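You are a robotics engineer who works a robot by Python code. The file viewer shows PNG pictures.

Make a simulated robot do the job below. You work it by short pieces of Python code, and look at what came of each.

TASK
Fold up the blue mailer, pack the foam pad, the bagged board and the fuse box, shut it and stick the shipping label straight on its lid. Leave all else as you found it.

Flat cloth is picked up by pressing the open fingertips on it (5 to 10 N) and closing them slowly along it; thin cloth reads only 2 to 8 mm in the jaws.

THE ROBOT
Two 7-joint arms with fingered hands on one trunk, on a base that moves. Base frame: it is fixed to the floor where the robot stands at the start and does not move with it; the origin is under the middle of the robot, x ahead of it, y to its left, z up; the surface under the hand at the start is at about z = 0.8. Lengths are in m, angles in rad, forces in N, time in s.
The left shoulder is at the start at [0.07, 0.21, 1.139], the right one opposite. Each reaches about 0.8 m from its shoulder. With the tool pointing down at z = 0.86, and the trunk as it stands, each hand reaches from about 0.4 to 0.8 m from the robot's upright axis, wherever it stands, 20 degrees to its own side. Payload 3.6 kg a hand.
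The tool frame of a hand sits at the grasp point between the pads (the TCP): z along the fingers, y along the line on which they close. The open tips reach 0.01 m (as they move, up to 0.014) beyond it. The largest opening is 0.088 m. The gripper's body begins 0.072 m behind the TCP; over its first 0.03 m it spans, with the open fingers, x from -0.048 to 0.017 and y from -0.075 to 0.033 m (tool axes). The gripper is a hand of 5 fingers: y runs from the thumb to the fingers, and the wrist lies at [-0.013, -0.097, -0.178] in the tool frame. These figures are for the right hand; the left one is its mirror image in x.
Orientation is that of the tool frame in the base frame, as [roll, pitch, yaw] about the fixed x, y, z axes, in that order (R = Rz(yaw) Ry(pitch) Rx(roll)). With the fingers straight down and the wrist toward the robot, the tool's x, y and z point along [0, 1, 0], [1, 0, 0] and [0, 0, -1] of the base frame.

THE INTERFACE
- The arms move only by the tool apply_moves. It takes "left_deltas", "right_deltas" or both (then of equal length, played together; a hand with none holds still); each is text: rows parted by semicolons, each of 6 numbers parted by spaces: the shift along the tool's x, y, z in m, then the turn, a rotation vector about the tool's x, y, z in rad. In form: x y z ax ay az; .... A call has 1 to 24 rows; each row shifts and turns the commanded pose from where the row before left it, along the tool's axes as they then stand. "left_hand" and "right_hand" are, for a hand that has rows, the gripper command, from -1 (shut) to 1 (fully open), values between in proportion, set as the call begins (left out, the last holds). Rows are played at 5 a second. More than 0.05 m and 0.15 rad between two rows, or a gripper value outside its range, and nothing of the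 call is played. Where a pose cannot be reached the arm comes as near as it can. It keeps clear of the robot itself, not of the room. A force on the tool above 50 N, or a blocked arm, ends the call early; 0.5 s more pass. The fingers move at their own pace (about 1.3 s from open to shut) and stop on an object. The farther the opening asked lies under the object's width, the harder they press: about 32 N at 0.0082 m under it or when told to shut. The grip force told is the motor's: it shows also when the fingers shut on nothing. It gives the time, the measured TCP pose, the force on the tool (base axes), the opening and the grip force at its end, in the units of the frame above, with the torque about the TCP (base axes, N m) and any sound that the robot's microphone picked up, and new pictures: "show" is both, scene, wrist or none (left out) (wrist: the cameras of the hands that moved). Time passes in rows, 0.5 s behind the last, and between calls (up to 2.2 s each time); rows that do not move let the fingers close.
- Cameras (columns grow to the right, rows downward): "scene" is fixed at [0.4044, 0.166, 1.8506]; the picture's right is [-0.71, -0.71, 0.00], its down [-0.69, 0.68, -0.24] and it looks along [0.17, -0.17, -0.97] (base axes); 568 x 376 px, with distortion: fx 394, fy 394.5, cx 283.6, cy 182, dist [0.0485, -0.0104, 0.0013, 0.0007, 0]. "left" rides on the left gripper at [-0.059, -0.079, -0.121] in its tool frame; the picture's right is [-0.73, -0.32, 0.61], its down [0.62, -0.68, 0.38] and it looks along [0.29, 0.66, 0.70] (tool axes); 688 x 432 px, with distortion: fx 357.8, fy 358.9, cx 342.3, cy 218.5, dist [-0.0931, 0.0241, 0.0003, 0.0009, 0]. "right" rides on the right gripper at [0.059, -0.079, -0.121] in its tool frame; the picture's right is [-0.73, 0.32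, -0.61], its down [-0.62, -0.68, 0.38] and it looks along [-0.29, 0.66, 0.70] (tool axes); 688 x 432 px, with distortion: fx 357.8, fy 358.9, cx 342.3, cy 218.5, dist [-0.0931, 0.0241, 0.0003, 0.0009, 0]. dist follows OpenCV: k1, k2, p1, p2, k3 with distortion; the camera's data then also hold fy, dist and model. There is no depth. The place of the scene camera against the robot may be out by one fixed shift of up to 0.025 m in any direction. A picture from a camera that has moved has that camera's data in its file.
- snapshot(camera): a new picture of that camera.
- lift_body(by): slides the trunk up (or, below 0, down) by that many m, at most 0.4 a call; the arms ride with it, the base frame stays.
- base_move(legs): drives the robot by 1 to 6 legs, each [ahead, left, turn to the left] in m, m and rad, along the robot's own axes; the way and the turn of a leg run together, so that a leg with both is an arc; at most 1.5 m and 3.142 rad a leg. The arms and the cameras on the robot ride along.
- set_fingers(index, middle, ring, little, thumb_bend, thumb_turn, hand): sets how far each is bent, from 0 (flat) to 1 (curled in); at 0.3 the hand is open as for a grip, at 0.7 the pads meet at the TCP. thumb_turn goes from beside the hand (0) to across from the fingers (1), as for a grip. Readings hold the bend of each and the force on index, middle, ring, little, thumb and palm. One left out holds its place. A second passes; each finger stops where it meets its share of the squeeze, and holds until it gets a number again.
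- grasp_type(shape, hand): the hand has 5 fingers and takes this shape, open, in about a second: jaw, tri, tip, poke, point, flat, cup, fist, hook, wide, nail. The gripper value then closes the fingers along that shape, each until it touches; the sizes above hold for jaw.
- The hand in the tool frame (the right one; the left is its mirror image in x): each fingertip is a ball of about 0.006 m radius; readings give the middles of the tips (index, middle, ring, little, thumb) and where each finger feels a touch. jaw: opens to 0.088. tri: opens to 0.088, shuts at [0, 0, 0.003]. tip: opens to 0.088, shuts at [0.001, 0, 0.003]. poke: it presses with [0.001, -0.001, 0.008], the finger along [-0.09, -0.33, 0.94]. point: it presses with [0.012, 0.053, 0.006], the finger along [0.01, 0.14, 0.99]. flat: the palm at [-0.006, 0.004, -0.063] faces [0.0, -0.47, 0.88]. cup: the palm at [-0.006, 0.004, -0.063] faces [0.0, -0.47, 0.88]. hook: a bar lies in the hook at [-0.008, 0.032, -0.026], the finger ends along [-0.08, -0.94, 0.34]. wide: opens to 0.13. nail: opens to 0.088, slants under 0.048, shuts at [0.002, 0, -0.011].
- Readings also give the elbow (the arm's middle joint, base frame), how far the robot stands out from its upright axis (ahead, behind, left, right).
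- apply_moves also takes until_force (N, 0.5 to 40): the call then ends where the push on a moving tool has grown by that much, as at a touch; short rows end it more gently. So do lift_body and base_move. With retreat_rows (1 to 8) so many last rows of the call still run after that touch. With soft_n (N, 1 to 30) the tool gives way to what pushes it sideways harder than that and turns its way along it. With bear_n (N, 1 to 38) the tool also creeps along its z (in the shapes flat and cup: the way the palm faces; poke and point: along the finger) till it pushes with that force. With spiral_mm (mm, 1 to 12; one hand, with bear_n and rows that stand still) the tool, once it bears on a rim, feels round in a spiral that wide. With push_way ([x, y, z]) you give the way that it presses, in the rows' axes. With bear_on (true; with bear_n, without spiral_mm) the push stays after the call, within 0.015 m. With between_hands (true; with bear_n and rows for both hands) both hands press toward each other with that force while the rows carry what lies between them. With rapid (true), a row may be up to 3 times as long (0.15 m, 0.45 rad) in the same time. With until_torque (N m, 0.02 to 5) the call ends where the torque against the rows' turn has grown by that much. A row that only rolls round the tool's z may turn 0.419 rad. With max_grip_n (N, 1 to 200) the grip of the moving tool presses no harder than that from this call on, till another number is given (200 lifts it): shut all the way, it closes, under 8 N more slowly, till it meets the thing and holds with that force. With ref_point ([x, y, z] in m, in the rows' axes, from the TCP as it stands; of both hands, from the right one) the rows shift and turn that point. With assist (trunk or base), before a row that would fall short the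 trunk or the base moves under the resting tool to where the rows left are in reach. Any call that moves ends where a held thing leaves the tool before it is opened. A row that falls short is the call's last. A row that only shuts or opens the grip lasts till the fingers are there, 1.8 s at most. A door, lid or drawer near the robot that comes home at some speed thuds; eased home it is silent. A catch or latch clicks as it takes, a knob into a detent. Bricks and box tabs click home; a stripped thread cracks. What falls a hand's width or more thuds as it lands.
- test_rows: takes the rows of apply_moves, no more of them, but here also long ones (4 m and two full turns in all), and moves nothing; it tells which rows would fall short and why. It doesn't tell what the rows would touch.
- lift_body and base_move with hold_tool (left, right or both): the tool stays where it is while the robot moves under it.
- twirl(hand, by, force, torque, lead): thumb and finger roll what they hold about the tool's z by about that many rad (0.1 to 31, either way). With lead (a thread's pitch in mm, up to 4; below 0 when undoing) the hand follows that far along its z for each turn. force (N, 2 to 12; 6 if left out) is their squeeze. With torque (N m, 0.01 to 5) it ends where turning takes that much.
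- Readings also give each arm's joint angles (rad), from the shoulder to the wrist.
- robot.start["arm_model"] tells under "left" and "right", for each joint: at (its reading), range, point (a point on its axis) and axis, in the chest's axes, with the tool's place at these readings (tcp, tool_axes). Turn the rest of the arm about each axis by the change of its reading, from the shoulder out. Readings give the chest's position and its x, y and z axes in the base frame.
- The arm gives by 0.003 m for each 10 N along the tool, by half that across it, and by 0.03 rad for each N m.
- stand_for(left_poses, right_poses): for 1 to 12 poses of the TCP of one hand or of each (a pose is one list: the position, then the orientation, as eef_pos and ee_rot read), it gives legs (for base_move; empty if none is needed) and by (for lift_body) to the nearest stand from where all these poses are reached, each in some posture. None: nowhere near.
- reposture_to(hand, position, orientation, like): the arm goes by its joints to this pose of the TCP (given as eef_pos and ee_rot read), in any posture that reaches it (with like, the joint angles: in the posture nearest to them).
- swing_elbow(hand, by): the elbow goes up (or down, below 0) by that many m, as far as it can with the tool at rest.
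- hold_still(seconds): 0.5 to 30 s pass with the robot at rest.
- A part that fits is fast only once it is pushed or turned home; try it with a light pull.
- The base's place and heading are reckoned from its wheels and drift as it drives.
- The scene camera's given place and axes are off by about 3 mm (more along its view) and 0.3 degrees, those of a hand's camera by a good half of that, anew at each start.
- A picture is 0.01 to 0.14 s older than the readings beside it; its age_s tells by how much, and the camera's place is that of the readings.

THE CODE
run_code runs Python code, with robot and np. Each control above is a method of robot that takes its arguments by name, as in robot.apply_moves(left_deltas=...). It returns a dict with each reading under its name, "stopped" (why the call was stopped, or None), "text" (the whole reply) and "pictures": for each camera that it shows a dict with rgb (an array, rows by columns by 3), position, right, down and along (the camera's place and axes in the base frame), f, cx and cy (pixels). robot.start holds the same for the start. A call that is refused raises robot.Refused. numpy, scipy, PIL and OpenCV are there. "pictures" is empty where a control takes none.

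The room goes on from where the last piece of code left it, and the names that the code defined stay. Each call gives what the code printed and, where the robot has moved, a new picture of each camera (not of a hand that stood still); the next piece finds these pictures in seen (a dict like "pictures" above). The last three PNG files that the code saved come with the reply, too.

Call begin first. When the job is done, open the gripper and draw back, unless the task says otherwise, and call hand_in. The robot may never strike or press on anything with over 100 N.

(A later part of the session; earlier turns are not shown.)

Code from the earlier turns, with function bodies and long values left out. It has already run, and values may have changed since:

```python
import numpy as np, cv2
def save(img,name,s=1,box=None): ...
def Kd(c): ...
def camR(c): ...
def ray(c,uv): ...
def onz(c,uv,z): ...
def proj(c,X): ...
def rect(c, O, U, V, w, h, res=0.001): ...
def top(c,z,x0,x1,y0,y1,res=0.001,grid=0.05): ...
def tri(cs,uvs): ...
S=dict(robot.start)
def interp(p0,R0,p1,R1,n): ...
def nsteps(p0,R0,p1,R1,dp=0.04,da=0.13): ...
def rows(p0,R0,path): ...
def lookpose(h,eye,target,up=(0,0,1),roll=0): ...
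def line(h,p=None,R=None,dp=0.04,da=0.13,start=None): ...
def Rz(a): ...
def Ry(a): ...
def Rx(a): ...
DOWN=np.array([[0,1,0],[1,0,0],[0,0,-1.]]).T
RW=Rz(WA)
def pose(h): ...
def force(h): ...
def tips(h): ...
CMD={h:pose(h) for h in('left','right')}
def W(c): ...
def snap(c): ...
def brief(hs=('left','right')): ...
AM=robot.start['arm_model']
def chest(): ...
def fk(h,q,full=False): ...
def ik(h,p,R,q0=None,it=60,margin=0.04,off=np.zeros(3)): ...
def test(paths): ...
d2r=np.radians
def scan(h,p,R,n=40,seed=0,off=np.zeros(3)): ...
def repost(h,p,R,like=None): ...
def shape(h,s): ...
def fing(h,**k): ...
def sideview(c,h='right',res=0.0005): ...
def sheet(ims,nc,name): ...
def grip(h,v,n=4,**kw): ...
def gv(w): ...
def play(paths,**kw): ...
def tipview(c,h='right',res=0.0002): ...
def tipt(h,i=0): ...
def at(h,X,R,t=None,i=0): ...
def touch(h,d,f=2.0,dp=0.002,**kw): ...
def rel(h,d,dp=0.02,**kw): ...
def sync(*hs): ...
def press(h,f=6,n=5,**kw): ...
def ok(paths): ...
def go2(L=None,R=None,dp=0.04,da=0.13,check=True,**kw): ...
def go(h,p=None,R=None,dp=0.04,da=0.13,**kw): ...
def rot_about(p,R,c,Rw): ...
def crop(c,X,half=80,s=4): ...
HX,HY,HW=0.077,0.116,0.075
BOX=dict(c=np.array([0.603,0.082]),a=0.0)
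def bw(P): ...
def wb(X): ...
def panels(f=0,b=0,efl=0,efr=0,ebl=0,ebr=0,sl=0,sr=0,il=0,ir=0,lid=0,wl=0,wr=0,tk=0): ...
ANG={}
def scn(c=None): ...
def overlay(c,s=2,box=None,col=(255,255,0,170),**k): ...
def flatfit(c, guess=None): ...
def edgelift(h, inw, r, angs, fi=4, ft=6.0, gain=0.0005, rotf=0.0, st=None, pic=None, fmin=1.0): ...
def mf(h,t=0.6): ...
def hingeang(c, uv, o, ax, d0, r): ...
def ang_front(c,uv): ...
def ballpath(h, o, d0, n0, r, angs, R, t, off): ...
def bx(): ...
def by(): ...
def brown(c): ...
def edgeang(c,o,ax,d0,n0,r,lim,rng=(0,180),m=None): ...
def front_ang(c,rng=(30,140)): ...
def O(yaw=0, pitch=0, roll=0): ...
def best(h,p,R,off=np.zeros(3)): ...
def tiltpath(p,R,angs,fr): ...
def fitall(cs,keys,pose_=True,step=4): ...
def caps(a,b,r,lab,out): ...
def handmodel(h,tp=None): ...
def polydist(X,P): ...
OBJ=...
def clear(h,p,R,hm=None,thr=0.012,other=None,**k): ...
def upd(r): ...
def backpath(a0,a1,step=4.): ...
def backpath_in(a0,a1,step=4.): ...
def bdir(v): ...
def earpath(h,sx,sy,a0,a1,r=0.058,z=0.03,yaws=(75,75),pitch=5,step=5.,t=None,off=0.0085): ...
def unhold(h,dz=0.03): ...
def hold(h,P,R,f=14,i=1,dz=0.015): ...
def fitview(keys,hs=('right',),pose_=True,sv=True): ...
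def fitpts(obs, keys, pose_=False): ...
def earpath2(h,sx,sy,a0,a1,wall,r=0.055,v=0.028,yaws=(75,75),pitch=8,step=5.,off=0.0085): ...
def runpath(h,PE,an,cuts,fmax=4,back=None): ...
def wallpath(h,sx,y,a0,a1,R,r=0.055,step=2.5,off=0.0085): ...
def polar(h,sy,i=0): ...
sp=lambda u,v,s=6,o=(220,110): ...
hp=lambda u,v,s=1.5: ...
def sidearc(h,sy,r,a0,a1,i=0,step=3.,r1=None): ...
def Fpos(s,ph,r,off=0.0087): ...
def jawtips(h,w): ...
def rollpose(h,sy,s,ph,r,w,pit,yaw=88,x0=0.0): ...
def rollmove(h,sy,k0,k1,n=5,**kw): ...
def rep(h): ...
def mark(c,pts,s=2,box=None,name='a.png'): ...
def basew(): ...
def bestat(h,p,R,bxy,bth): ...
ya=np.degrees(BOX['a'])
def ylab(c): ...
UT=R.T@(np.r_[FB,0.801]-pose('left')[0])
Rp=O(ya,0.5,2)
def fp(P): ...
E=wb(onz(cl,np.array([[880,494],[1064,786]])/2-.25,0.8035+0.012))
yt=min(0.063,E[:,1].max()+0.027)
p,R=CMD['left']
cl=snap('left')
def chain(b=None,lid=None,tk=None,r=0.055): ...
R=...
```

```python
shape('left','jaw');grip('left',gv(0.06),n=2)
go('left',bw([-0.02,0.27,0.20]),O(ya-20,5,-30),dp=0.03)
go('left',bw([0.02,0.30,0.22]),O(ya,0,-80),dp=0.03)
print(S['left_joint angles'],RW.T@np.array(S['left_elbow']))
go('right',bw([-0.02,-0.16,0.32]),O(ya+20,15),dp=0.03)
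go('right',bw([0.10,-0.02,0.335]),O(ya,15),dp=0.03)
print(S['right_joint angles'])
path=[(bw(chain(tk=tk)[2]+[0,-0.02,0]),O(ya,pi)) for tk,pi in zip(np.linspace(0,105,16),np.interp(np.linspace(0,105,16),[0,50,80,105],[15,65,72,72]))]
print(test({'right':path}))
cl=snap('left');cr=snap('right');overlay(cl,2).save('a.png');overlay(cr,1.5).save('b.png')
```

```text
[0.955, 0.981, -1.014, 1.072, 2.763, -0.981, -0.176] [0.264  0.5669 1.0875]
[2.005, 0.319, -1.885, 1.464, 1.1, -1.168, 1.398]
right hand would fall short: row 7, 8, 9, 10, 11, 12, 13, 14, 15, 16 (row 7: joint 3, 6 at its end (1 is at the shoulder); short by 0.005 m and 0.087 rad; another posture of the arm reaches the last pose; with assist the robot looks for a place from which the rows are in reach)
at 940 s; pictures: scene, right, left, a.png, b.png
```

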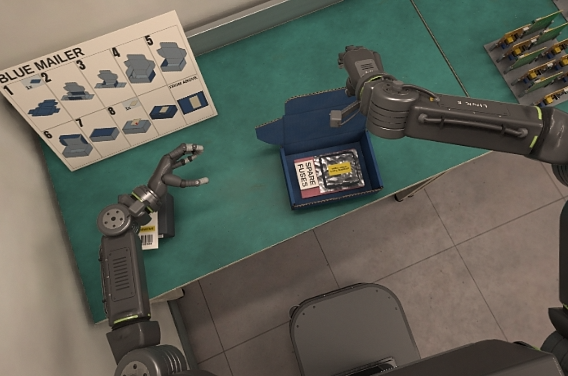

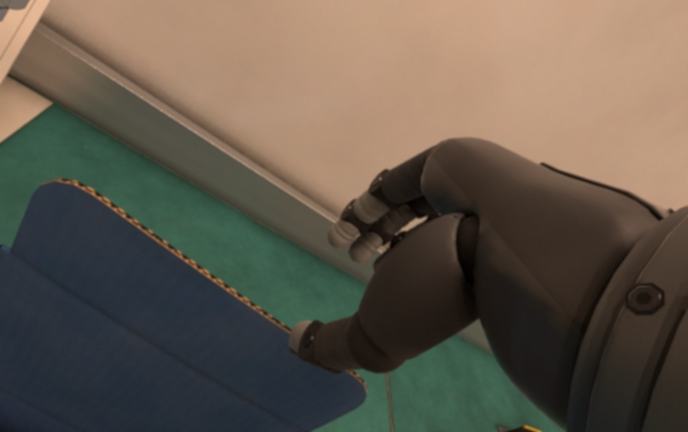

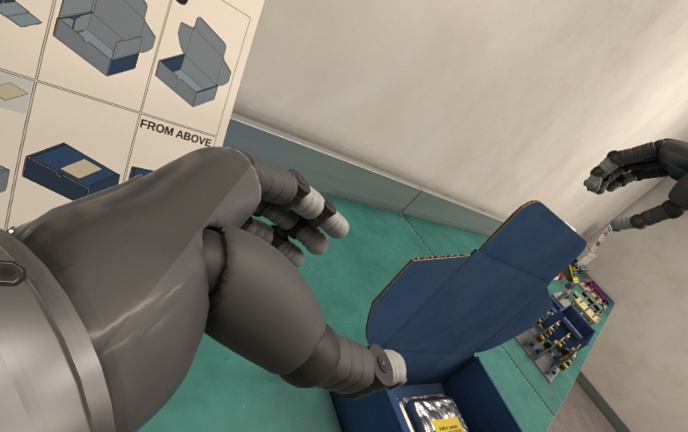

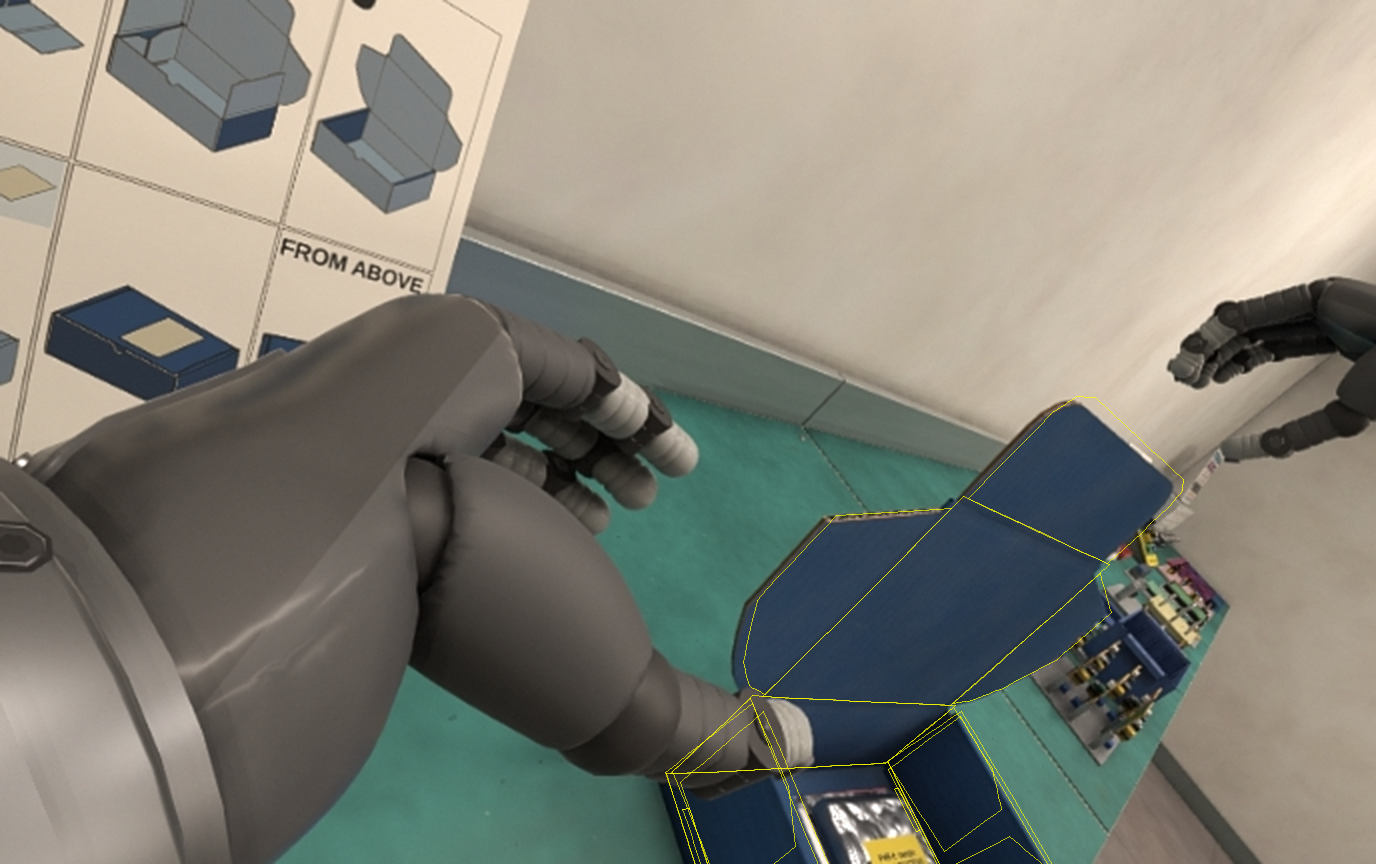

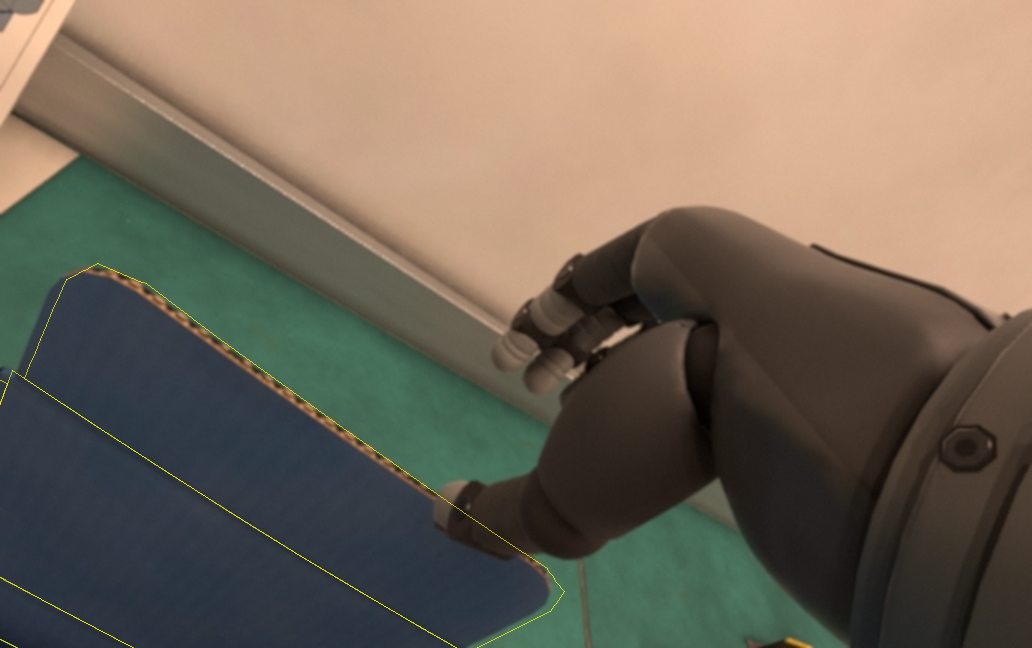

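```python
def swivel(h,p,R,off=np.zeros(3),q0=None):
    # all solutions along the self-motion: list of (margin,q)
    rg=np.array(AM[h]['range']);out=[]
    seeds=[[1.4,0.6,-2.1,2.0,0.3,-1.1,1.8],[1.0,0.5,-1.2,1.3,1.5,-1.0,-0.8],[0.6,0.4,-0.8,1.8,1.5,-0.8,0.5],[1.9,0.8,-1.7,1.9,1.2,-1.2,1.1],[0.7,0.2,-0.8,1.8,-0.5,-1.2,0.9],[1.2,0.3,-1.4,1.7,0.2,-1.2,1.2],[0.3,0,-0.4,1.6,-1.5,-0.7,1.4]]
    for s in seeds:
        q,e=ik(h,p,R,s,off=np.array(off,float))
        if e<1e-3: out.append((np.minimum(q-rg[:,0],rg[:,1]-q).min(),q))
    return out
def follow(h,path,off=np.zeros(3),q0=None):
    rg=np.array(AM[h]['range']);q=np.array(S[h+'_joint angles'] if q0 is None else q0);res=[]
    for p,R in path:
        q,e=ik(h,p,R,q,off=np.array(off,float));res.append((e,np.minimum(q-rg[:,0],rg[:,1]-q).min(),q.copy()))
    return res
print(np.round(AM['right']['range'],2).tolist())
tks=np.linspace(0,105,16)
for y in(-0.02,-0.07):
  for dy in(0,12):
    for off in([0,0,0],[0,0,0.1],[0,0,0.2],[0,0,-0.15]):
        path=[(bw(chain(tk=tk)[2]+[0,y,0]),O(ya,pi)@Rz(d2r(0))) for tk,pi in zip(tks,np.interp(tks,[0,50,80,105],[15,62,68,68]))]
        path=[(p,R@Ry(d2r(dy))) for p,R in path]
        r=follow('right',path,off)
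        print(y,dy,off,'maxerr %.3f'%max(x[0] for x in r),'minmargin %.2f'%min(x[1] for x in r),r[0][2].round(1),r[-1][2].round(1))
print((O(ya,15)@Ry(d2r(12)))[:,2],O(ya,15)[:,2])
```

```text
[[-1.15, 2.97], [-0.4, 2.57], [-2.57, 2.57], [0.03, 2.51], [-2.86, 2.86], [-1.41, 1.41], [-3.0, 3.0]]
-0.02 0 [0, 0, 0] maxerr 0.097 minmargin 0.04 [ 1.9  0.3 -1.9  1.5  1.  -1.1  1.5] [ 1.9  0.1 -2.5  1.7  0.1 -1.4  2.5]
-0.02 0 [0, 0, 0.1] maxerr 0.081 minmargin 0.04 [ 1.8  0.3 -2.   1.5  0.8 -1.   1.7] [ 0.8  0.3 -1.4  1.5 -1.1 -1.4  1.8]
-0.02 0 [0, 0, 0.2] maxerr 0.045 minmargin 0.04 [ 1.6  0.2 -2.1  1.3  0.6 -1.   1.8] [ 0.7  0.2 -1.5  1.1 -1.2 -1.4  2.2]
-0.02 0 [0, 0, -0.15] maxerr 0.049 minmargin 0.04 [ 2.1  0.3 -1.8  1.3  1.3 -1.2  1.2] [ 2.4 -0.  -2.5  1.9  0.4 -1.4  2.5]
-0.02 12 [0, 0, 0] maxerr 0.000 minmargin 0.04 [ 1.9  0.4 -1.9  1.6  0.9 -1.   1.6] [ 1.1  0.5 -1.7  1.8 -0.8 -1.4  1.9]
-0.02 12 [0, 0, 0.1] maxerr 0.000 minmargin 0.04 [ 1.7  0.4 -2.   1.5  0.7 -0.9  1.8] [ 1.   0.4 -1.7  1.6 -1.  -1.4  2.1]
-0.02 12 [0, 0, 0.2] maxerr 0.000 minmargin 0.04 [ 1.5  0.3 -2.   1.4  0.5 -0.8  1.9] [ 0.8  0.3 -1.8  1.1 -1.1 -1.4  2.4]
-0.02 12 [0, 0, -0.15] maxerr 0.000 minmargin 0.04 [ 2.1  0.4 -1.7  1.4  1.3 -1.1  1.3] [ 1.3  0.6 -1.5  2.  -0.4 -1.4  1.6]
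-0.07 0 [0, 0, 0] maxerr 0.063 minmargin 0.04 [ 1.9  0.5 -2.   1.6  1.  -1.1  1.5] [ 0.8  0.6 -1.3  1.9 -0.9 -1.3  1.6]
-0.07 0 [0, 0, 0.1] maxerr 0.044 minmargin 0.04 [ 1.8  0.4 -2.1  1.6  0.8 -1.   1.7] [ 0.8  0.5 -1.5  1.6 -1.1 -1.4  1.9]
-0.07 0 [0, 0, 0.2] maxerr 0.000 minmargin 0.04 [ 1.6  0.4 -2.1  1.5  0.6 -0.9  1.8] [ 0.7  0.3 -1.6  1.2 -1.2 -1.4  2.2]
-0.07 0 [0, 0, -0.15] maxerr 0.052 minmargin 0.04 [ 2.1  0.4 -1.8  1.4  1.3 -1.2  1.2] [ 2.4  0.3 -2.5  2.   0.2 -1.4  2.4]
-0.07 12 [0, 0, 0] maxerr 0.000 minmargin 0.04 [ 1.9  0.6 -1.9  1.7  0.9 -0.9  1.5] [ 1.2  0.7 -1.8  1.9 -0.8 -1.4  2. ]
-0.07 12 [0, 0, 0.1] maxerr 0.000 minmargin 0.04 [ 1.7  0.5 -2.   1.6  0.7 -0.8  1.7] [ 1.   0.6 -1.8  1.7 -1.  -1.4  2.2]
-0.07 12 [0, 0, 0.2] maxerr 0.000 minmargin 0.04 [ 1.5  0.5 -2.   1.5  0.4 -0.8  1.9] [ 0.8  0.4 -1.8  1.2 -1.1 -1.4  2.4]
-0.07 12 [0, 0, -0.15] maxerr 0.000 minmargin 0.04 [ 2.1  0.5 -1.8  1.5  1.3 -1.1  1.2] [ 1.6  0.7 -1.7  2.1 -0.4 -1.4  1.8]
[ 0.2917  0.1491 -0.9448] [ 0.2529 -0.0552 -0.9659]
at 940 s; pictures: none, as the robot has not moved
```

```python
hmS=handmodel('right',jawtips(0.003)) if False else None
shut=np.array([[0.005,0.0075,0.003],[-0.009,0.0075,0.003],[-0.023,0.0075,0],[-0.036,0.009,-0.01],[0,-0.008,0.003]])
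hmS=handmodel('right',shut)
def tuckpath(y,dy,pis,tks,r=0.055,lid=None):
    return [(bw(chain(tk=tk,r=r,lid=lid)[2]+[0,y,0]),O(ya,pi)@Ry(d2r(dy))) for tk,pi in zip(tks,pis)]
for y,dy in[(-0.03,30),(-0.06,30),(-0.06,45),(-0.075,60),(-0.08,75),(-0.08,90)]:
  for pe in(75,100):
    pis=np.interp(tks,[0,50,105],[5,min(pe,62),pe]);path=tuckpath(y,dy,pis,tks,r=0.05)
    pre=interp(*CMD['right'],*path[0],8)
    r=follow('right',pre+path)[8:]
    print(y,dy,pe,'maxerr %.3f'%max(x[0] for x in r),'minmargin %.2f'%min(x[1] for x in r),r[0][2].round(1),r[-1][2].round(1),test({'right':pre+path})[:90])
    print('     ',[','.join(s for s in clear('right',*path[i],hm=hmS,other=False,tk=tks[i]).split(', ') if not s.startswith('tuck')) for i in(0,8,15)])
```

```text
-0.03 30 75 maxerr 0.000 minmargin 0.27 [ 1.8  0.6 -1.8  1.5  1.2 -0.7  1.4] [ 1.2  0.6 -1.8  1.8 -1.1 -1.1  2.4] every row is in reach
      ['', '', '']
-0.03 30 100 maxerr 0.000 minmargin 0.04 [ 1.8  0.6 -1.8  1.5  1.2 -0.7  1.4] [ 1.1  0.5 -1.8  1.4 -1.6 -1.4  2.5] every row is in reach
      ['', '', 'sider/wrist -31,front/wrist -29,frontearr/wrist -27,innerr/wrist -25']
-0.06 30 75 maxerr 0.000 minmargin 0.34 [ 1.8  0.7 -1.8  1.6  1.2 -0.7  1.4] [ 1.1  0.7 -1.7  1.8 -1.2 -1.1  2.4] every row is in reach
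      ['', '', '']
-0.06 30 100 maxerr 0.000 minmargin 0.06 [ 1.8  0.7 -1.8  1.6  1.2 -0.7  1.4] [ 1.   0.6 -1.7  1.4 -1.7 -1.4  2.6] every row is in reach
      ['', '', 'sider/wrist -7,front/wrist -4,frontearr/wrist -3,innerr/wrist 0']
-0.06 45 75 maxerr 0.000 minmargin 0.04 [ 1.7  0.7 -1.7  1.6  1.3 -0.5  1.4] [ 0.6  0.7 -0.9  1.7 -2.  -0.5  3. ] every row is in reach
      ['', '', '']
-0.06 45 100 maxerr 0.000 minmargin 0.04 [ 1.7  0.7 -1.7  1.6  1.3 -0.5  1.4] [ 1.   0.6 -1.6  1.3 -2.  -1.2  3. ] every row is in reach
      ['', '', 'innerr/camera 11,front/camera 12']
-0.075 60 75 maxerr 0.000 minmargin 0.79 [ 1.6  0.8 -1.7  1.6  1.6 -0.2  1.2] [ 0.4  0.5 -0.5  1.5 -0.   0.6  1. ] every row is in reach
      ['', '', '']
-0.075 60 100 maxerr 0.000 minmargin 0.35 [ 1.6  0.8 -1.7  1.6  1.6 -0.2  1.2] [ 0.5  0.4 -0.5  1.2 -0.1  1.1  0.8] every row is in reach
      ['', '', '']
-0.08 75 75 maxerr 0.000 minmargin 0.35 [ 1.2  0.8 -1.2  1.5  2.  -0.2  0.6] [ 0.5  0.2 -0.1  1.2  2.3 -1.1 -1.5] every row is in reach
      ['', '', 'lid/little1 8,wingr/little2 8']
-0.08 75 100 maxerr 0.000 minmargin 0.04 [ 1.2  0.8 -1.2  1.5  2.  -0.2  0.6] [ 0.7  0.3 -0.4  0.9  2.8 -1.4 -2.1] every row is in reach
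      ['', '', '']
-0.08 90 75 maxerr 0.000 minmargin 0.04 [ 1.6  0.8 -2.   1.4  1.3  0.5  1.8] [ 1.1  0.5 -1.6  0.9  0.7  1.4  1.1] every row is in reach
      ['', 'wingr/palm 8', 'wingr/palm -3,lid/little1 1']
-0.08 90 100 maxerr 0.059 minmargin 0.04 [ 1.6  0.8 -2.   1.4  1.3  0.5  1.8] [ 0.9  0.5 -1.   0.9  0.1  1.4  1. ] right hand would fall short: row 22, 23, 24 (row 22: joint 6 at its end (1 is at the shoul
      ['', 'wingr/palm 7', 'wingr/palm -10,lid/little2 10']
at 940 s; pictures: scene
```

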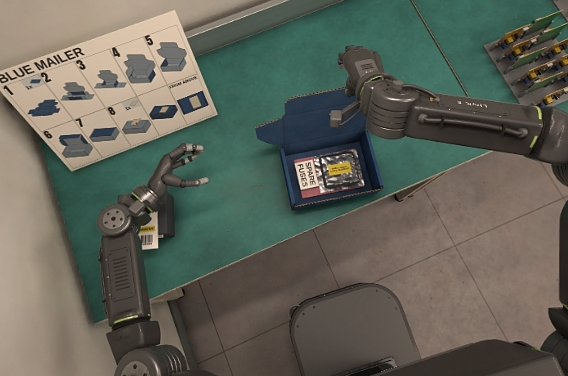

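```python
print(fitall([cl,cr],['b','lid'],False));ANG['tk']=0
DY=57;YP=-0.068;RP=0.052
p0,R0=tuckpath(YP,DY,[0],[0],r=RP)[0]
p0=p0-R0@np.array([0,0,0.003])
pre=p0-R0[:,2]*0.05+[0,0,0.01]
for q,Rq in interp(*CMD['right'],pre,R0,4)+interp(pre,R0,p0,R0,3): print(clear('right',q,Rq))
go('right',pre,R0,dp=0.03);go('right',p0,R0,dp=0.012)
print(force('right').round(1),S['right_finger forces'],S['right_joint angles'])
cl=snap('left');overlay(cl,3,(330,100,688,432)).save('a.png')
```

```text
(array([0.531 , 0.0729]), np.float64(-12.32), {'b': 82.0, 'lid': 5.0})







[-0.9  0.6 -0.6] [0.1, 0.0, 0.0, 0.0, 0.0, 0.0] [1.625, 0.803, -1.7, 1.559, 1.574, -0.353, 1.232]
at 943 s; pictures: scene, right, a.png
```

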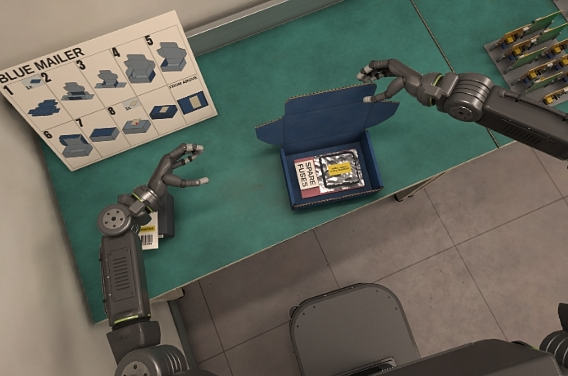

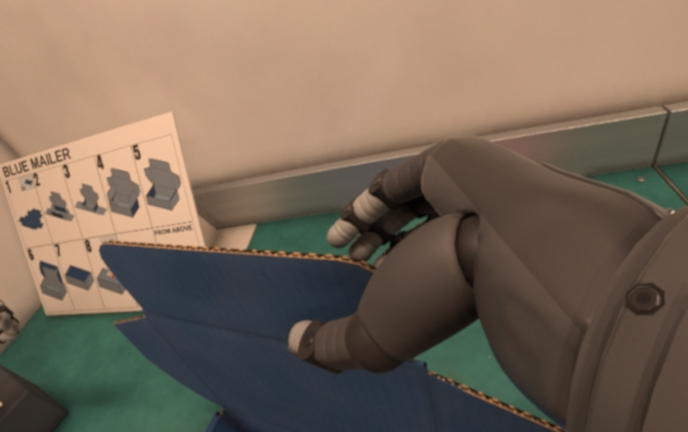

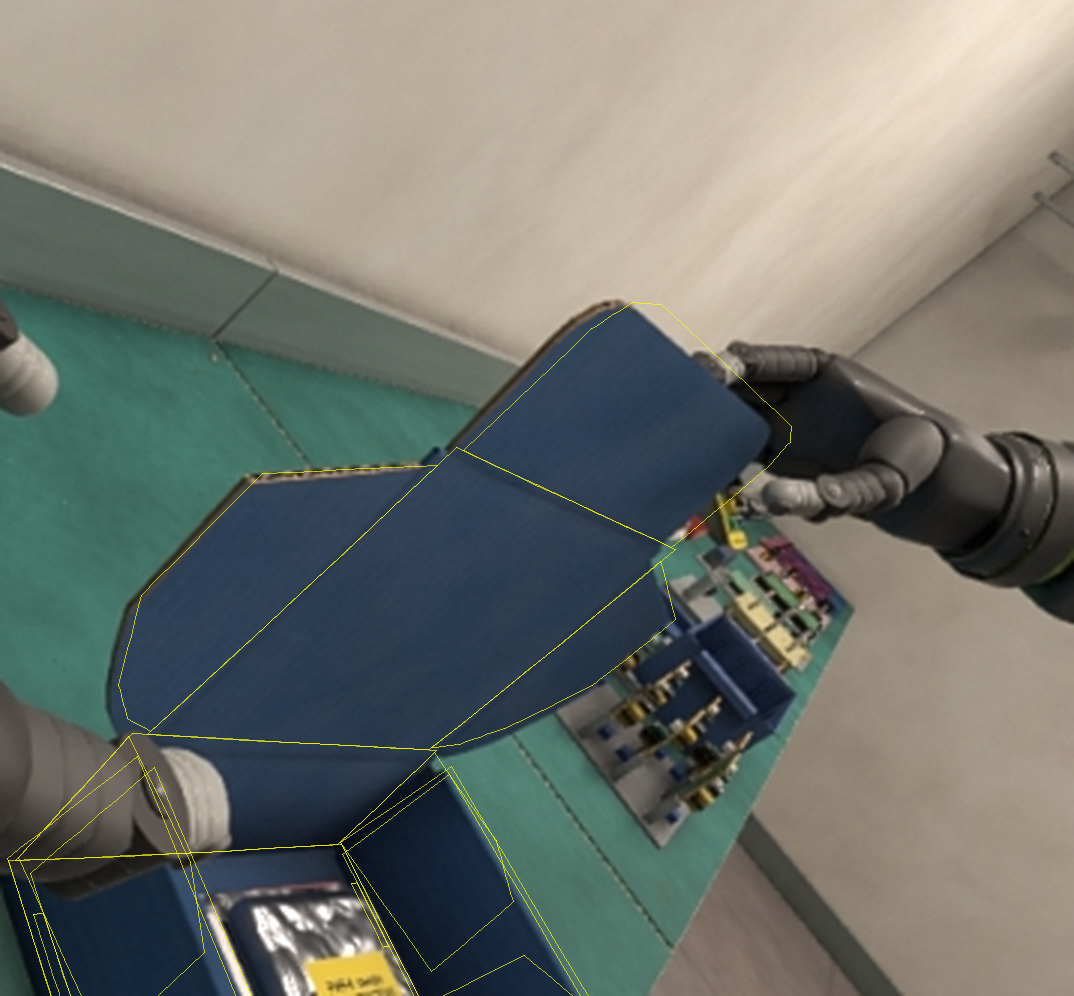

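```python
ANG['b']=85.5;ANG['lid']=-0.7
p0,R0=tuckpath(YP,DY,[0],[0],r=RP)[0]
go('right',p0-R0[:,2]*0.003+[0,0,-0.003],R0)
grip('right',-1,n=7,max_grip_n=22)
print(force('right').round(1),S['right_finger forces'],S['right_grip_width'],wb(tips('right')).round(4))
TOFF=CMD['right'][0]-(p0-R0[:,2]*0.003);print(TOFF)
def tpose(tk,pi,dz=0,lid=None):
    p,R=tuckpath(YP,DY,[pi],[tk],r=RP,lid=lid)[0];return p-R[:,2]*0.003+TOFF+[0,0,dz],R
def tq(h): return (Rz(-BOX['a'])@RW.T@np.array(S[h+'_wrist_torque'])).round(2)
def fb(h): return (Rz(-BOX['a'])@force(h)).round(1)
for tk,pi in[(5,10),(12,22),(25,42)]:
    go('right',*tpose(tk,pi,-0.002),da=0.06,dp=0.005);print(tk,fb('right'),tq('right'),S['right_finger forces'],S['right_grip_width'])
cl=snap('left');overlay(cl,3,(330,100,688,432),tk=25).save('a.png')
```

```text
[-0.3  0.4 -0.2] [13.5, 3.5, 3.3, 0.3, 20.8, 0.0] 0.0 [[ 0.106  -0.0646  0.2764]
 [ 0.1053 -0.0743  0.2651]
 [ 0.1052 -0.0828  0.2565]
 [ 0.1036 -0.0994  0.2499]
 [ 0.0966 -0.0688  0.2746]]
[ 0.     0.    -0.003]
5 [-0.1 -2.1  1.3] [0.03 0.06 0.03] [16.1, 3.3, 1.9, 0.0, 21.5, 0.0] 0.0
12 [-0.4 -0.4  5.2] [0.01 0.11 0.04] [18.9, 3.0, 1.2, 0.0, 23.2, 0.0] 0.0
25 [-1.7 -3.3  4.5] [0.01 0.24 0.18] [22.1, 2.8, 1.0, 0.1, 25.3, 0.1] 0.0
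at 951 s; pictures: scene, right, a.png
```

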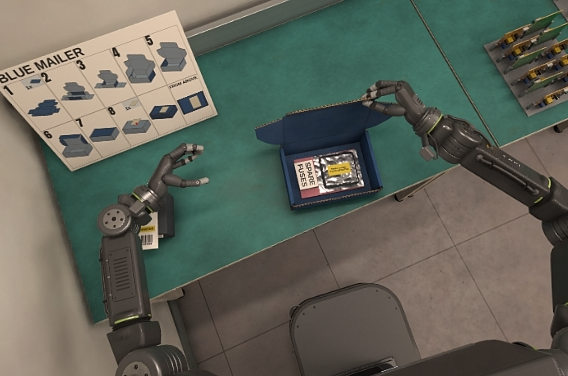

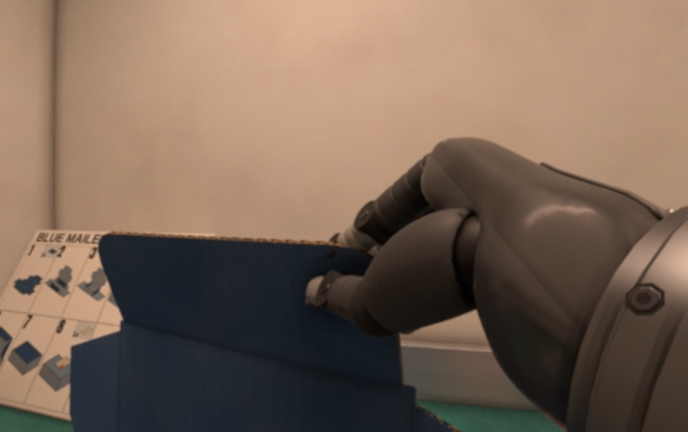

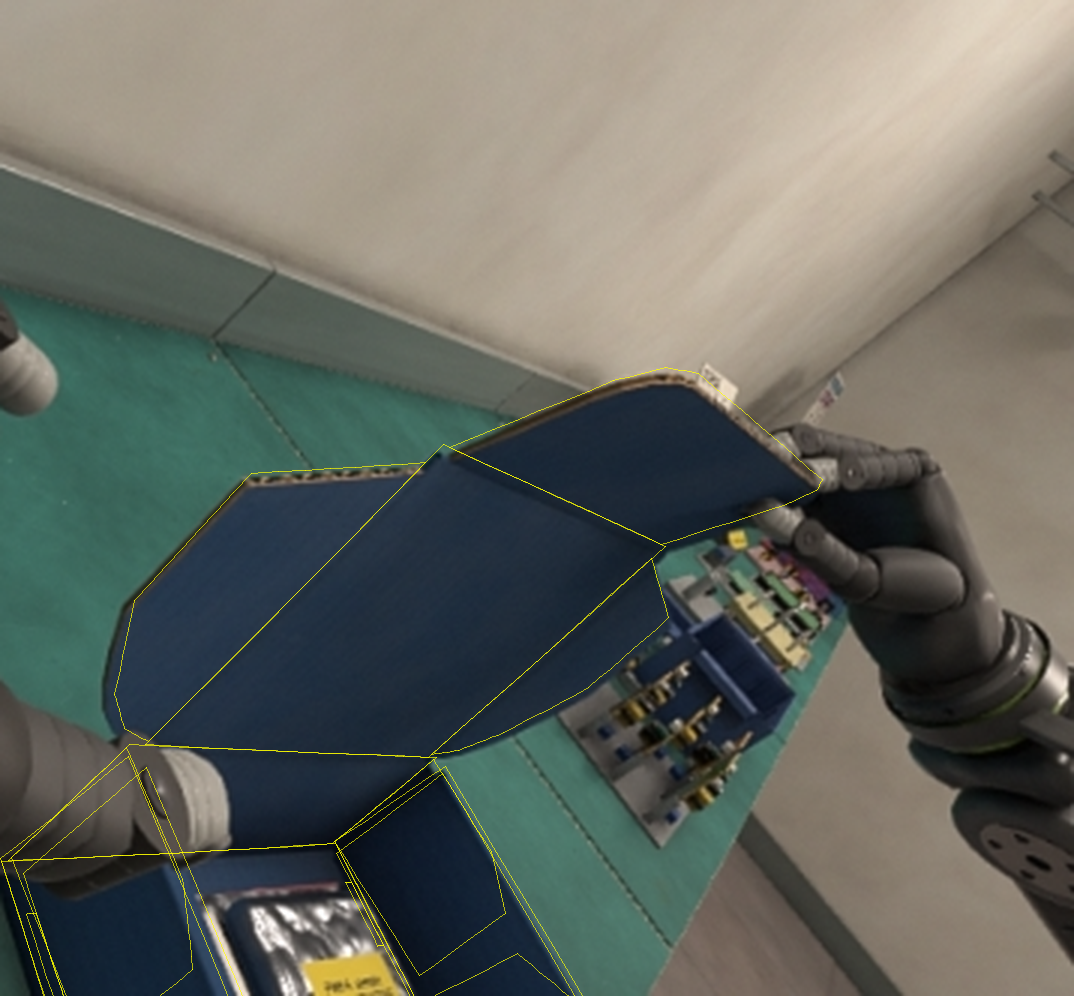

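```python
for tk,pi in[(45,60),(65,75),(85,87),(103,95)]:
    n=6;a0,p0_=(25,42) if tk==45 else last
    play({'right':[tpose(a0+(tk-a0)*k/n,p0_+(pi-p0_)*k/n,-0.002) for k in range(1,n+1)]});last=(tk,pi)
    print(tk,fb('right'),tq('right'),S['right_finger forces'],S['right_joint angles'],(pose('right')[0]-CMD['right'][0]).round(4))
    if tk==65: cl=snap('left');overlay(cl,2,(330,100,688,432),tk=tk).save('b.png')
    if np.linalg.norm(force('right'))>12: break
cl=snap('left');overlay(cl,3,(330,100,688,432),tk=tk).save('a.png')
```

```text
45 [-0.4 -1.   4.6] [-0.04  0.15  0.04] [20.9, 3.4, 2.0, 0.0, 24.1, 0.0] [0.543, 0.613, -0.613, 1.714, -0.044, 0.112, 1.328] [ 0.0011  0.0002 -0.0007]
65 [-1.6 -0.5  6. ] [-0.03 -0.02  0.03] [17.7, 3.8, 4.1, 0.4, 21.5, 0.0] [0.422, 0.459, -0.452, 1.606, -0.218, 0.419, 1.175] [ 0.0007  0.001  -0.0001]
85 [-0.1 -1.4  6.8] [-0.09 -0.12 -0.02] [15.1, 3.4, 6.0, 2.6, 21.0, 0.1] [0.401, 0.363, -0.389, 1.456, -0.255, 0.709, 0.986] [-0.0009  0.0013  0.0027]
103 [-0.1 -0.8  9.9] [-0.22 -0.29 -0.13] [11.3, 3.5, 8.7, 6.8, 20.2, 0.1] [0.435, 0.304, -0.368, 1.29, -0.271, 0.929, 0.859] [0.0011 0.0008 0.0019]
at 958 s; pictures: scene, right, b.png, a.png
```

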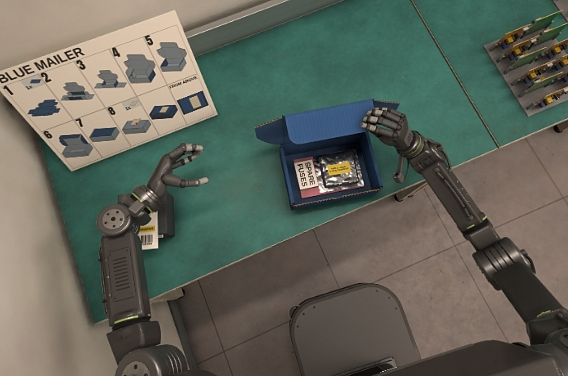

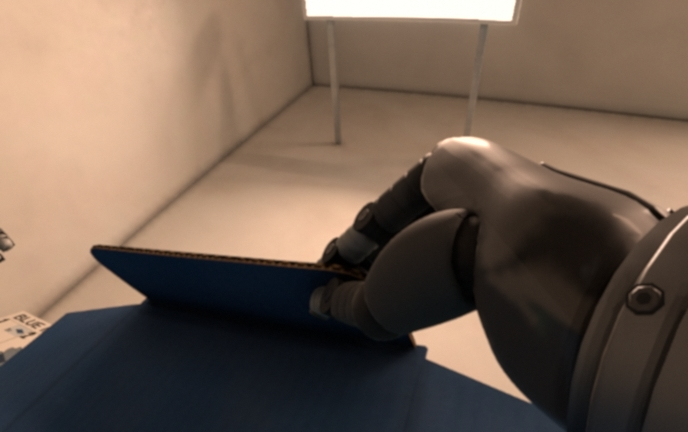

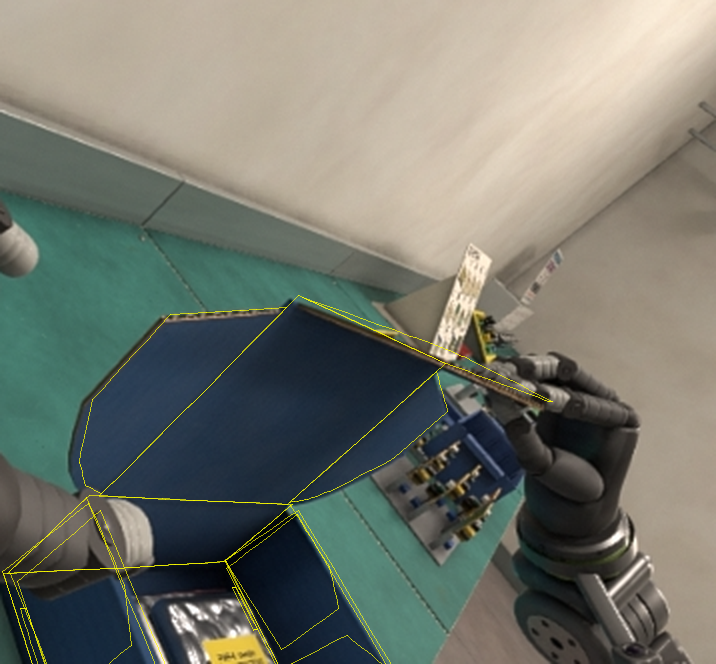

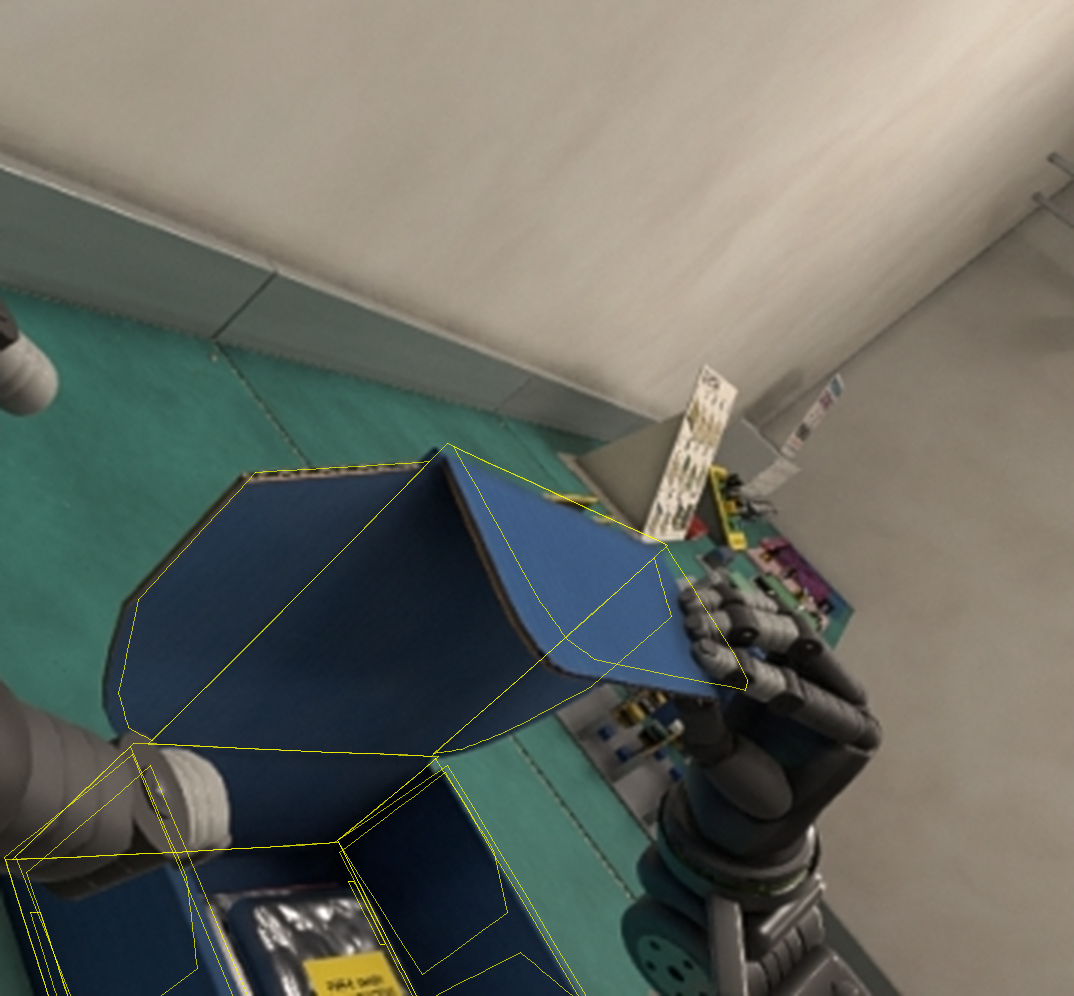

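```python
play({'right':[tpose(a,pi,0) for a,pi in zip(np.linspace(100,72,6),np.linspace(93,72,6))]})
print(fb('right'),tq('right'))
grip('right',gv(0.045),n=5,max_grip_n=200);print(S['right_finger forces'])
p,R=CMD['right']
play({'right':line('right',p-R[:,2]*0.07,R,0.012)})
cl=snap('left');cr=snap('right');cs=scn();ANG['tk']=72
print(fitall([cl,cr,cs],['lid','tk'],True))
overlay(cl,3,(330,100,688,432)).save('a.png');overlay(cs,5,(245,70,410,220)).save('b.png')
```

```text
[1.6 0.2 1.6] [-0.12 -0.09  0.09]
[0.0, 0.0, 0.0, 0.0, 0.1, 0.0]
(array([0.529 , 0.0758]), np.float64(-12.59), {'lid': -2.2, 'tk': 73.7})
at 965 s; pictures: scene, right, a.png, b.png
```

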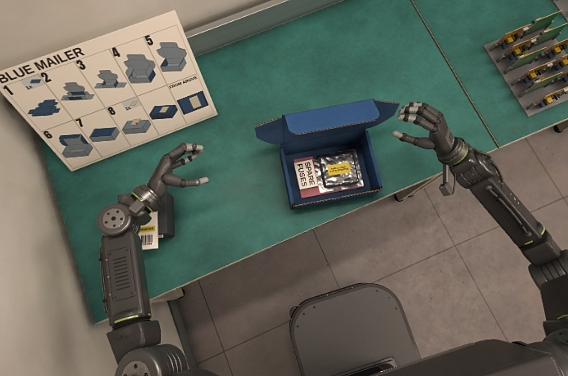

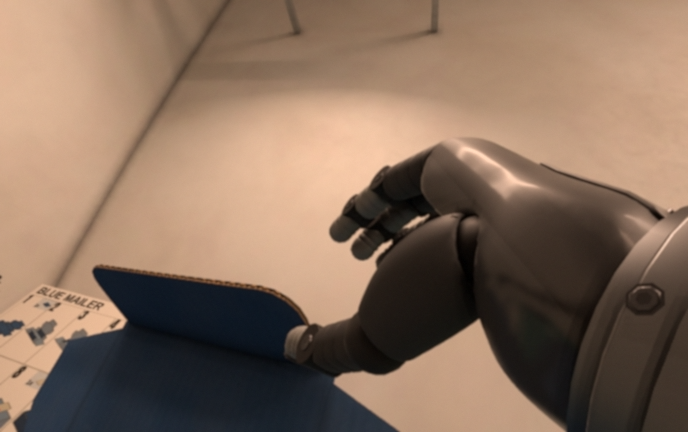

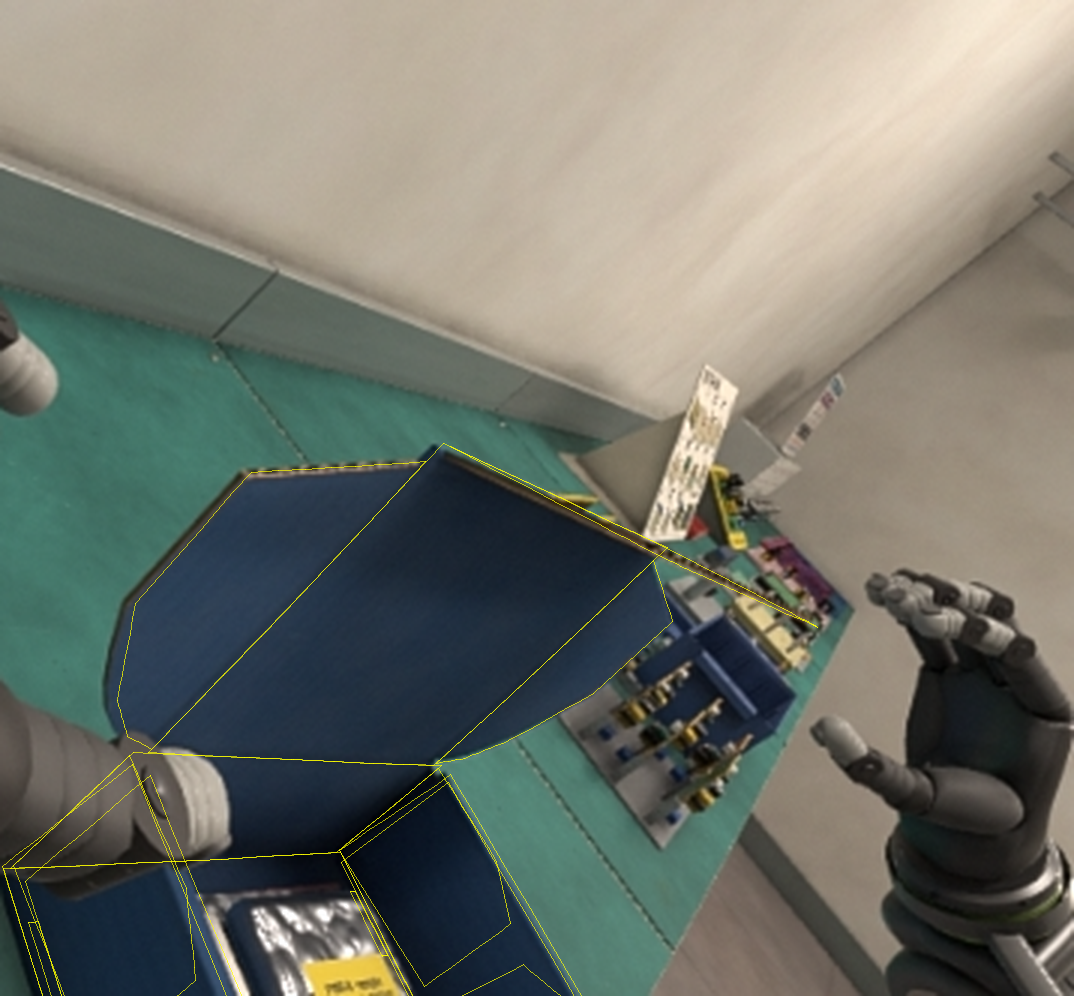

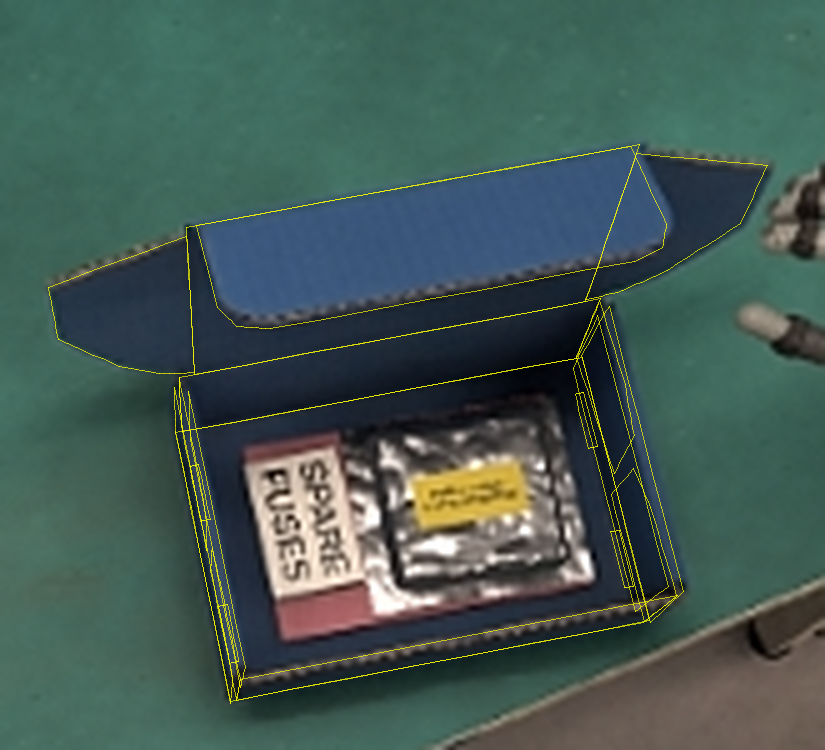

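```python
ya=np.degrees(BOX['a']);del OBJ['content']
def wingpt(s,th,d,r,off=0,lid=None):
    # s=+1 left, -1 right; off: along the outer normal
    H,C,_=chain(lid=lid);d2=(C-H)/0.15;n2=np.array([-d2[2],0,d2[0]]);Y=np.array([0,s,0.])
    u=Y*np.cos(d2r(th))+n2*np.sin(d2r(th));no=Y*np.sin(d2r(th))-n2*np.cos(d2r(th))
    return H+Y*0.1045+d2*d+u*r+no*off
def wingR(s,psi,tilt=0,lid=None):
    a=ANG['b']+(ANG['lid'] if lid is None else lid)
    return Rz(BOX['a'])@Ry(d2r(90-a))@Rz(d2r(s*psi))@Rx(d2r(-s*(90-tilt)))@DOWN
shape('right','point');hmP=handmodel('right');print(S['right_fingertips'])
hmSL=handmodel('left',shut*[-1,1,1])
for yaw,pi in[(70,-8),(55,-5),(45,0),(80,0),(60,10)]:
    Rh=O(ya+yaw,pi);ph,_=at('right',bw([-0.005,0.055,0.033]),Rh)
    print(yaw,pi,best('right',ph,Rh),'|',clear('right',ph,Rh,other=False,thr=0.03,wl=128),'|',clear('right',ph,Rh,other=False,thr=0.03,wl=90,lid=15))
Rh=O(ya+70,-8);ph,_=at('right',bw([-0.005,0.055,0.033]),Rh)
for tilt in(0,20):
  for th,psi in[(0,0),(30,42),(70,70)]:
    R=wingR(1,psi,tilt);p=bw(wingpt(1,th,0.098,0.05))-R[:,2]*0.003
    print(tilt,th,best('left',p,R),clear('left',p,R,hm=hmSL,other=(ph,Rh,hmP),wl=th))
```

```text
[[0.0121, 0.0573, -0.0023], [-0.0078, -0.0063, -0.0461], [-0.0201, -0.0079, -0.0493], [-0.0326, -0.0088, -0.0515], [0.0128, 0.0339, -0.02]]
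70 -8 m 0.68 [ 1.45  0.37 -1.89  1.4   1.58 -0.69 -0.11] | tuck/wrist 10, base/index2 26, table/index2 29 | tuck/wrist -44, base/index2 26, lid/wrist 26, table/index2 29
55 -5 m 0.62 [ 1.47  0.41 -1.95  1.57  1.18 -0.64  0.52] | front/thumb0 24, base/index2 26, table/index2 29 | tuck/wrist -5, front/thumb0 24, base/index2 26, table/index2 29
45 0 m 0.68 [ 1.39  0.45 -1.89  1.68  0.81 -0.73  0.94] | front/thumb0 13, base/index2 26, table/index2 29 | front/thumb0 13, base/index2 26, table/index2 29, tuck/wrist 30
80 0 m 0.75 [ 1.36  0.41 -1.81  1.31  1.83 -0.63 -0.59] | tuck/wrist 8, base/index2 26, table/index2 29 | tuck/wrist -35, lid/wrist 9, wingr/wrist 9, base/index2 26, table/index2 29
60 10 m 0.70 [ 0.86  0.53 -1.23  1.6   0.93 -0.72  0.05] | front/thumb0 22, base/index2 26, innerr/flange 27, table/index2 29 | front/thumb0 22, base/index2 26, innerr/flange 27, table/index2 29, tuck/wrist 30
0 0 m 0.47 [ 0.87  0.51 -0.73  0.85  2.39 -0.9   0.03] wingl/thumb2 -0
0 30 m 0.58 [ 0.27  0.18 -0.12  1.74  0.48 -0.54  1.36] wingl/little2 -1
0 70 m 0.16 [ 0.61  0.52 -1.01  1.86  2.53  1.26 -0.25] wingl/thumb2 -0
20 0 m 0.56 [ 0.99  0.6  -0.88  1.    2.09 -0.85  0.21] wingl/thumb2 -0
20 30 m 0.56 [ 0.48  0.5  -0.45  1.8   0.34 -0.86  1.72] wingl/ring2 -2
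20 70 m 0.25 [ 0.3  -0.08 -0.3   1.91 -0.55 -1.17  1.8 ] wingl/thumb2 -0
at 966 s; pictures: scene, right
```

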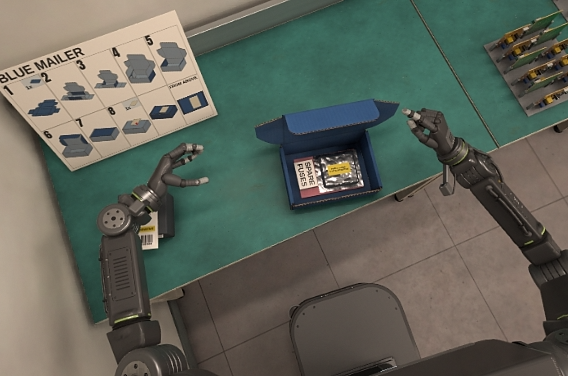

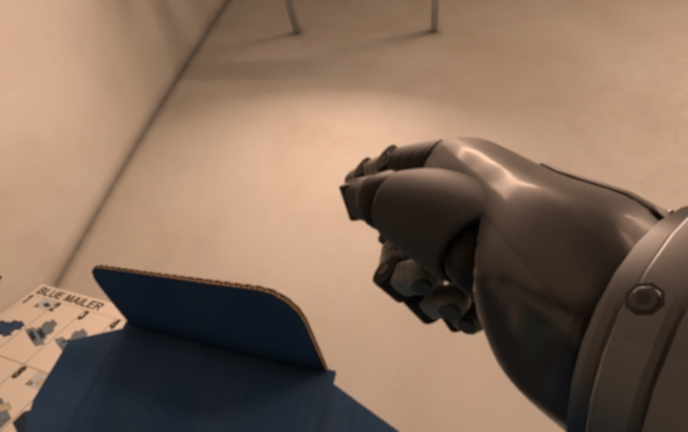

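```python
Rh=O(ya+50,0)
w1=(bw([-0.06,-0.20,0.20]),O(ya+50,10,10));w2=at('right',bw([-0.02,0.03,0.13]),Rh);w3=at('right',bw([-0.005,0.058,0.045]),Rh)
path=line('right',*w1,0.03)+interp(*w1,*w2,8)+interp(*w2,*w3,5)
print([c for c in[clear('right',*q) for q in path] if c]);print(test({'right':path}))
ok({'right':path});play({'right':path});print(S['right_joint angles'])
sync('right');touch('right',[0,0,-0.02],2,0.002);print(wb(tips('right')[0]));press('right',11)
print(fb('right'),S['right_finger forces'],wb(tips('right')[0]))
```

```text
[]
right hand would fall short: row 12, 13, 14, 15, 16, 17, 18 (row 12: joint 3, 7 at its end (1 is at the shoulder); short by 0.013 m and 0.017 rad; another posture of the arm reaches the last pose; with assist the robot looks for a place from which the rows are in reach)
Traceback (most recent call last):
  File "code138", line 5, in <module>
    ok({'right':path});play({'right':path});print(S['right_joint angles'])
    ~~^^^^^^^^^^^^^^^^
  File "code15", line 10, in ok
    if 'every row is in reach' not in t: raise Exception(t)
                                         ^^^^^^^^^^^^^^^^^^
Exception: right hand would fall short: row 12, 13, 14, 15, 16, 17, 18 (row 12: joint 3, 7 at its end (1 is at the shoulder); short by 0.013 m and 0.017 rad; another posture of the arm reaches the last pose; with assist the robot looks for a place from which the rows are in reach)
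at 966 s; pictures: scene
```

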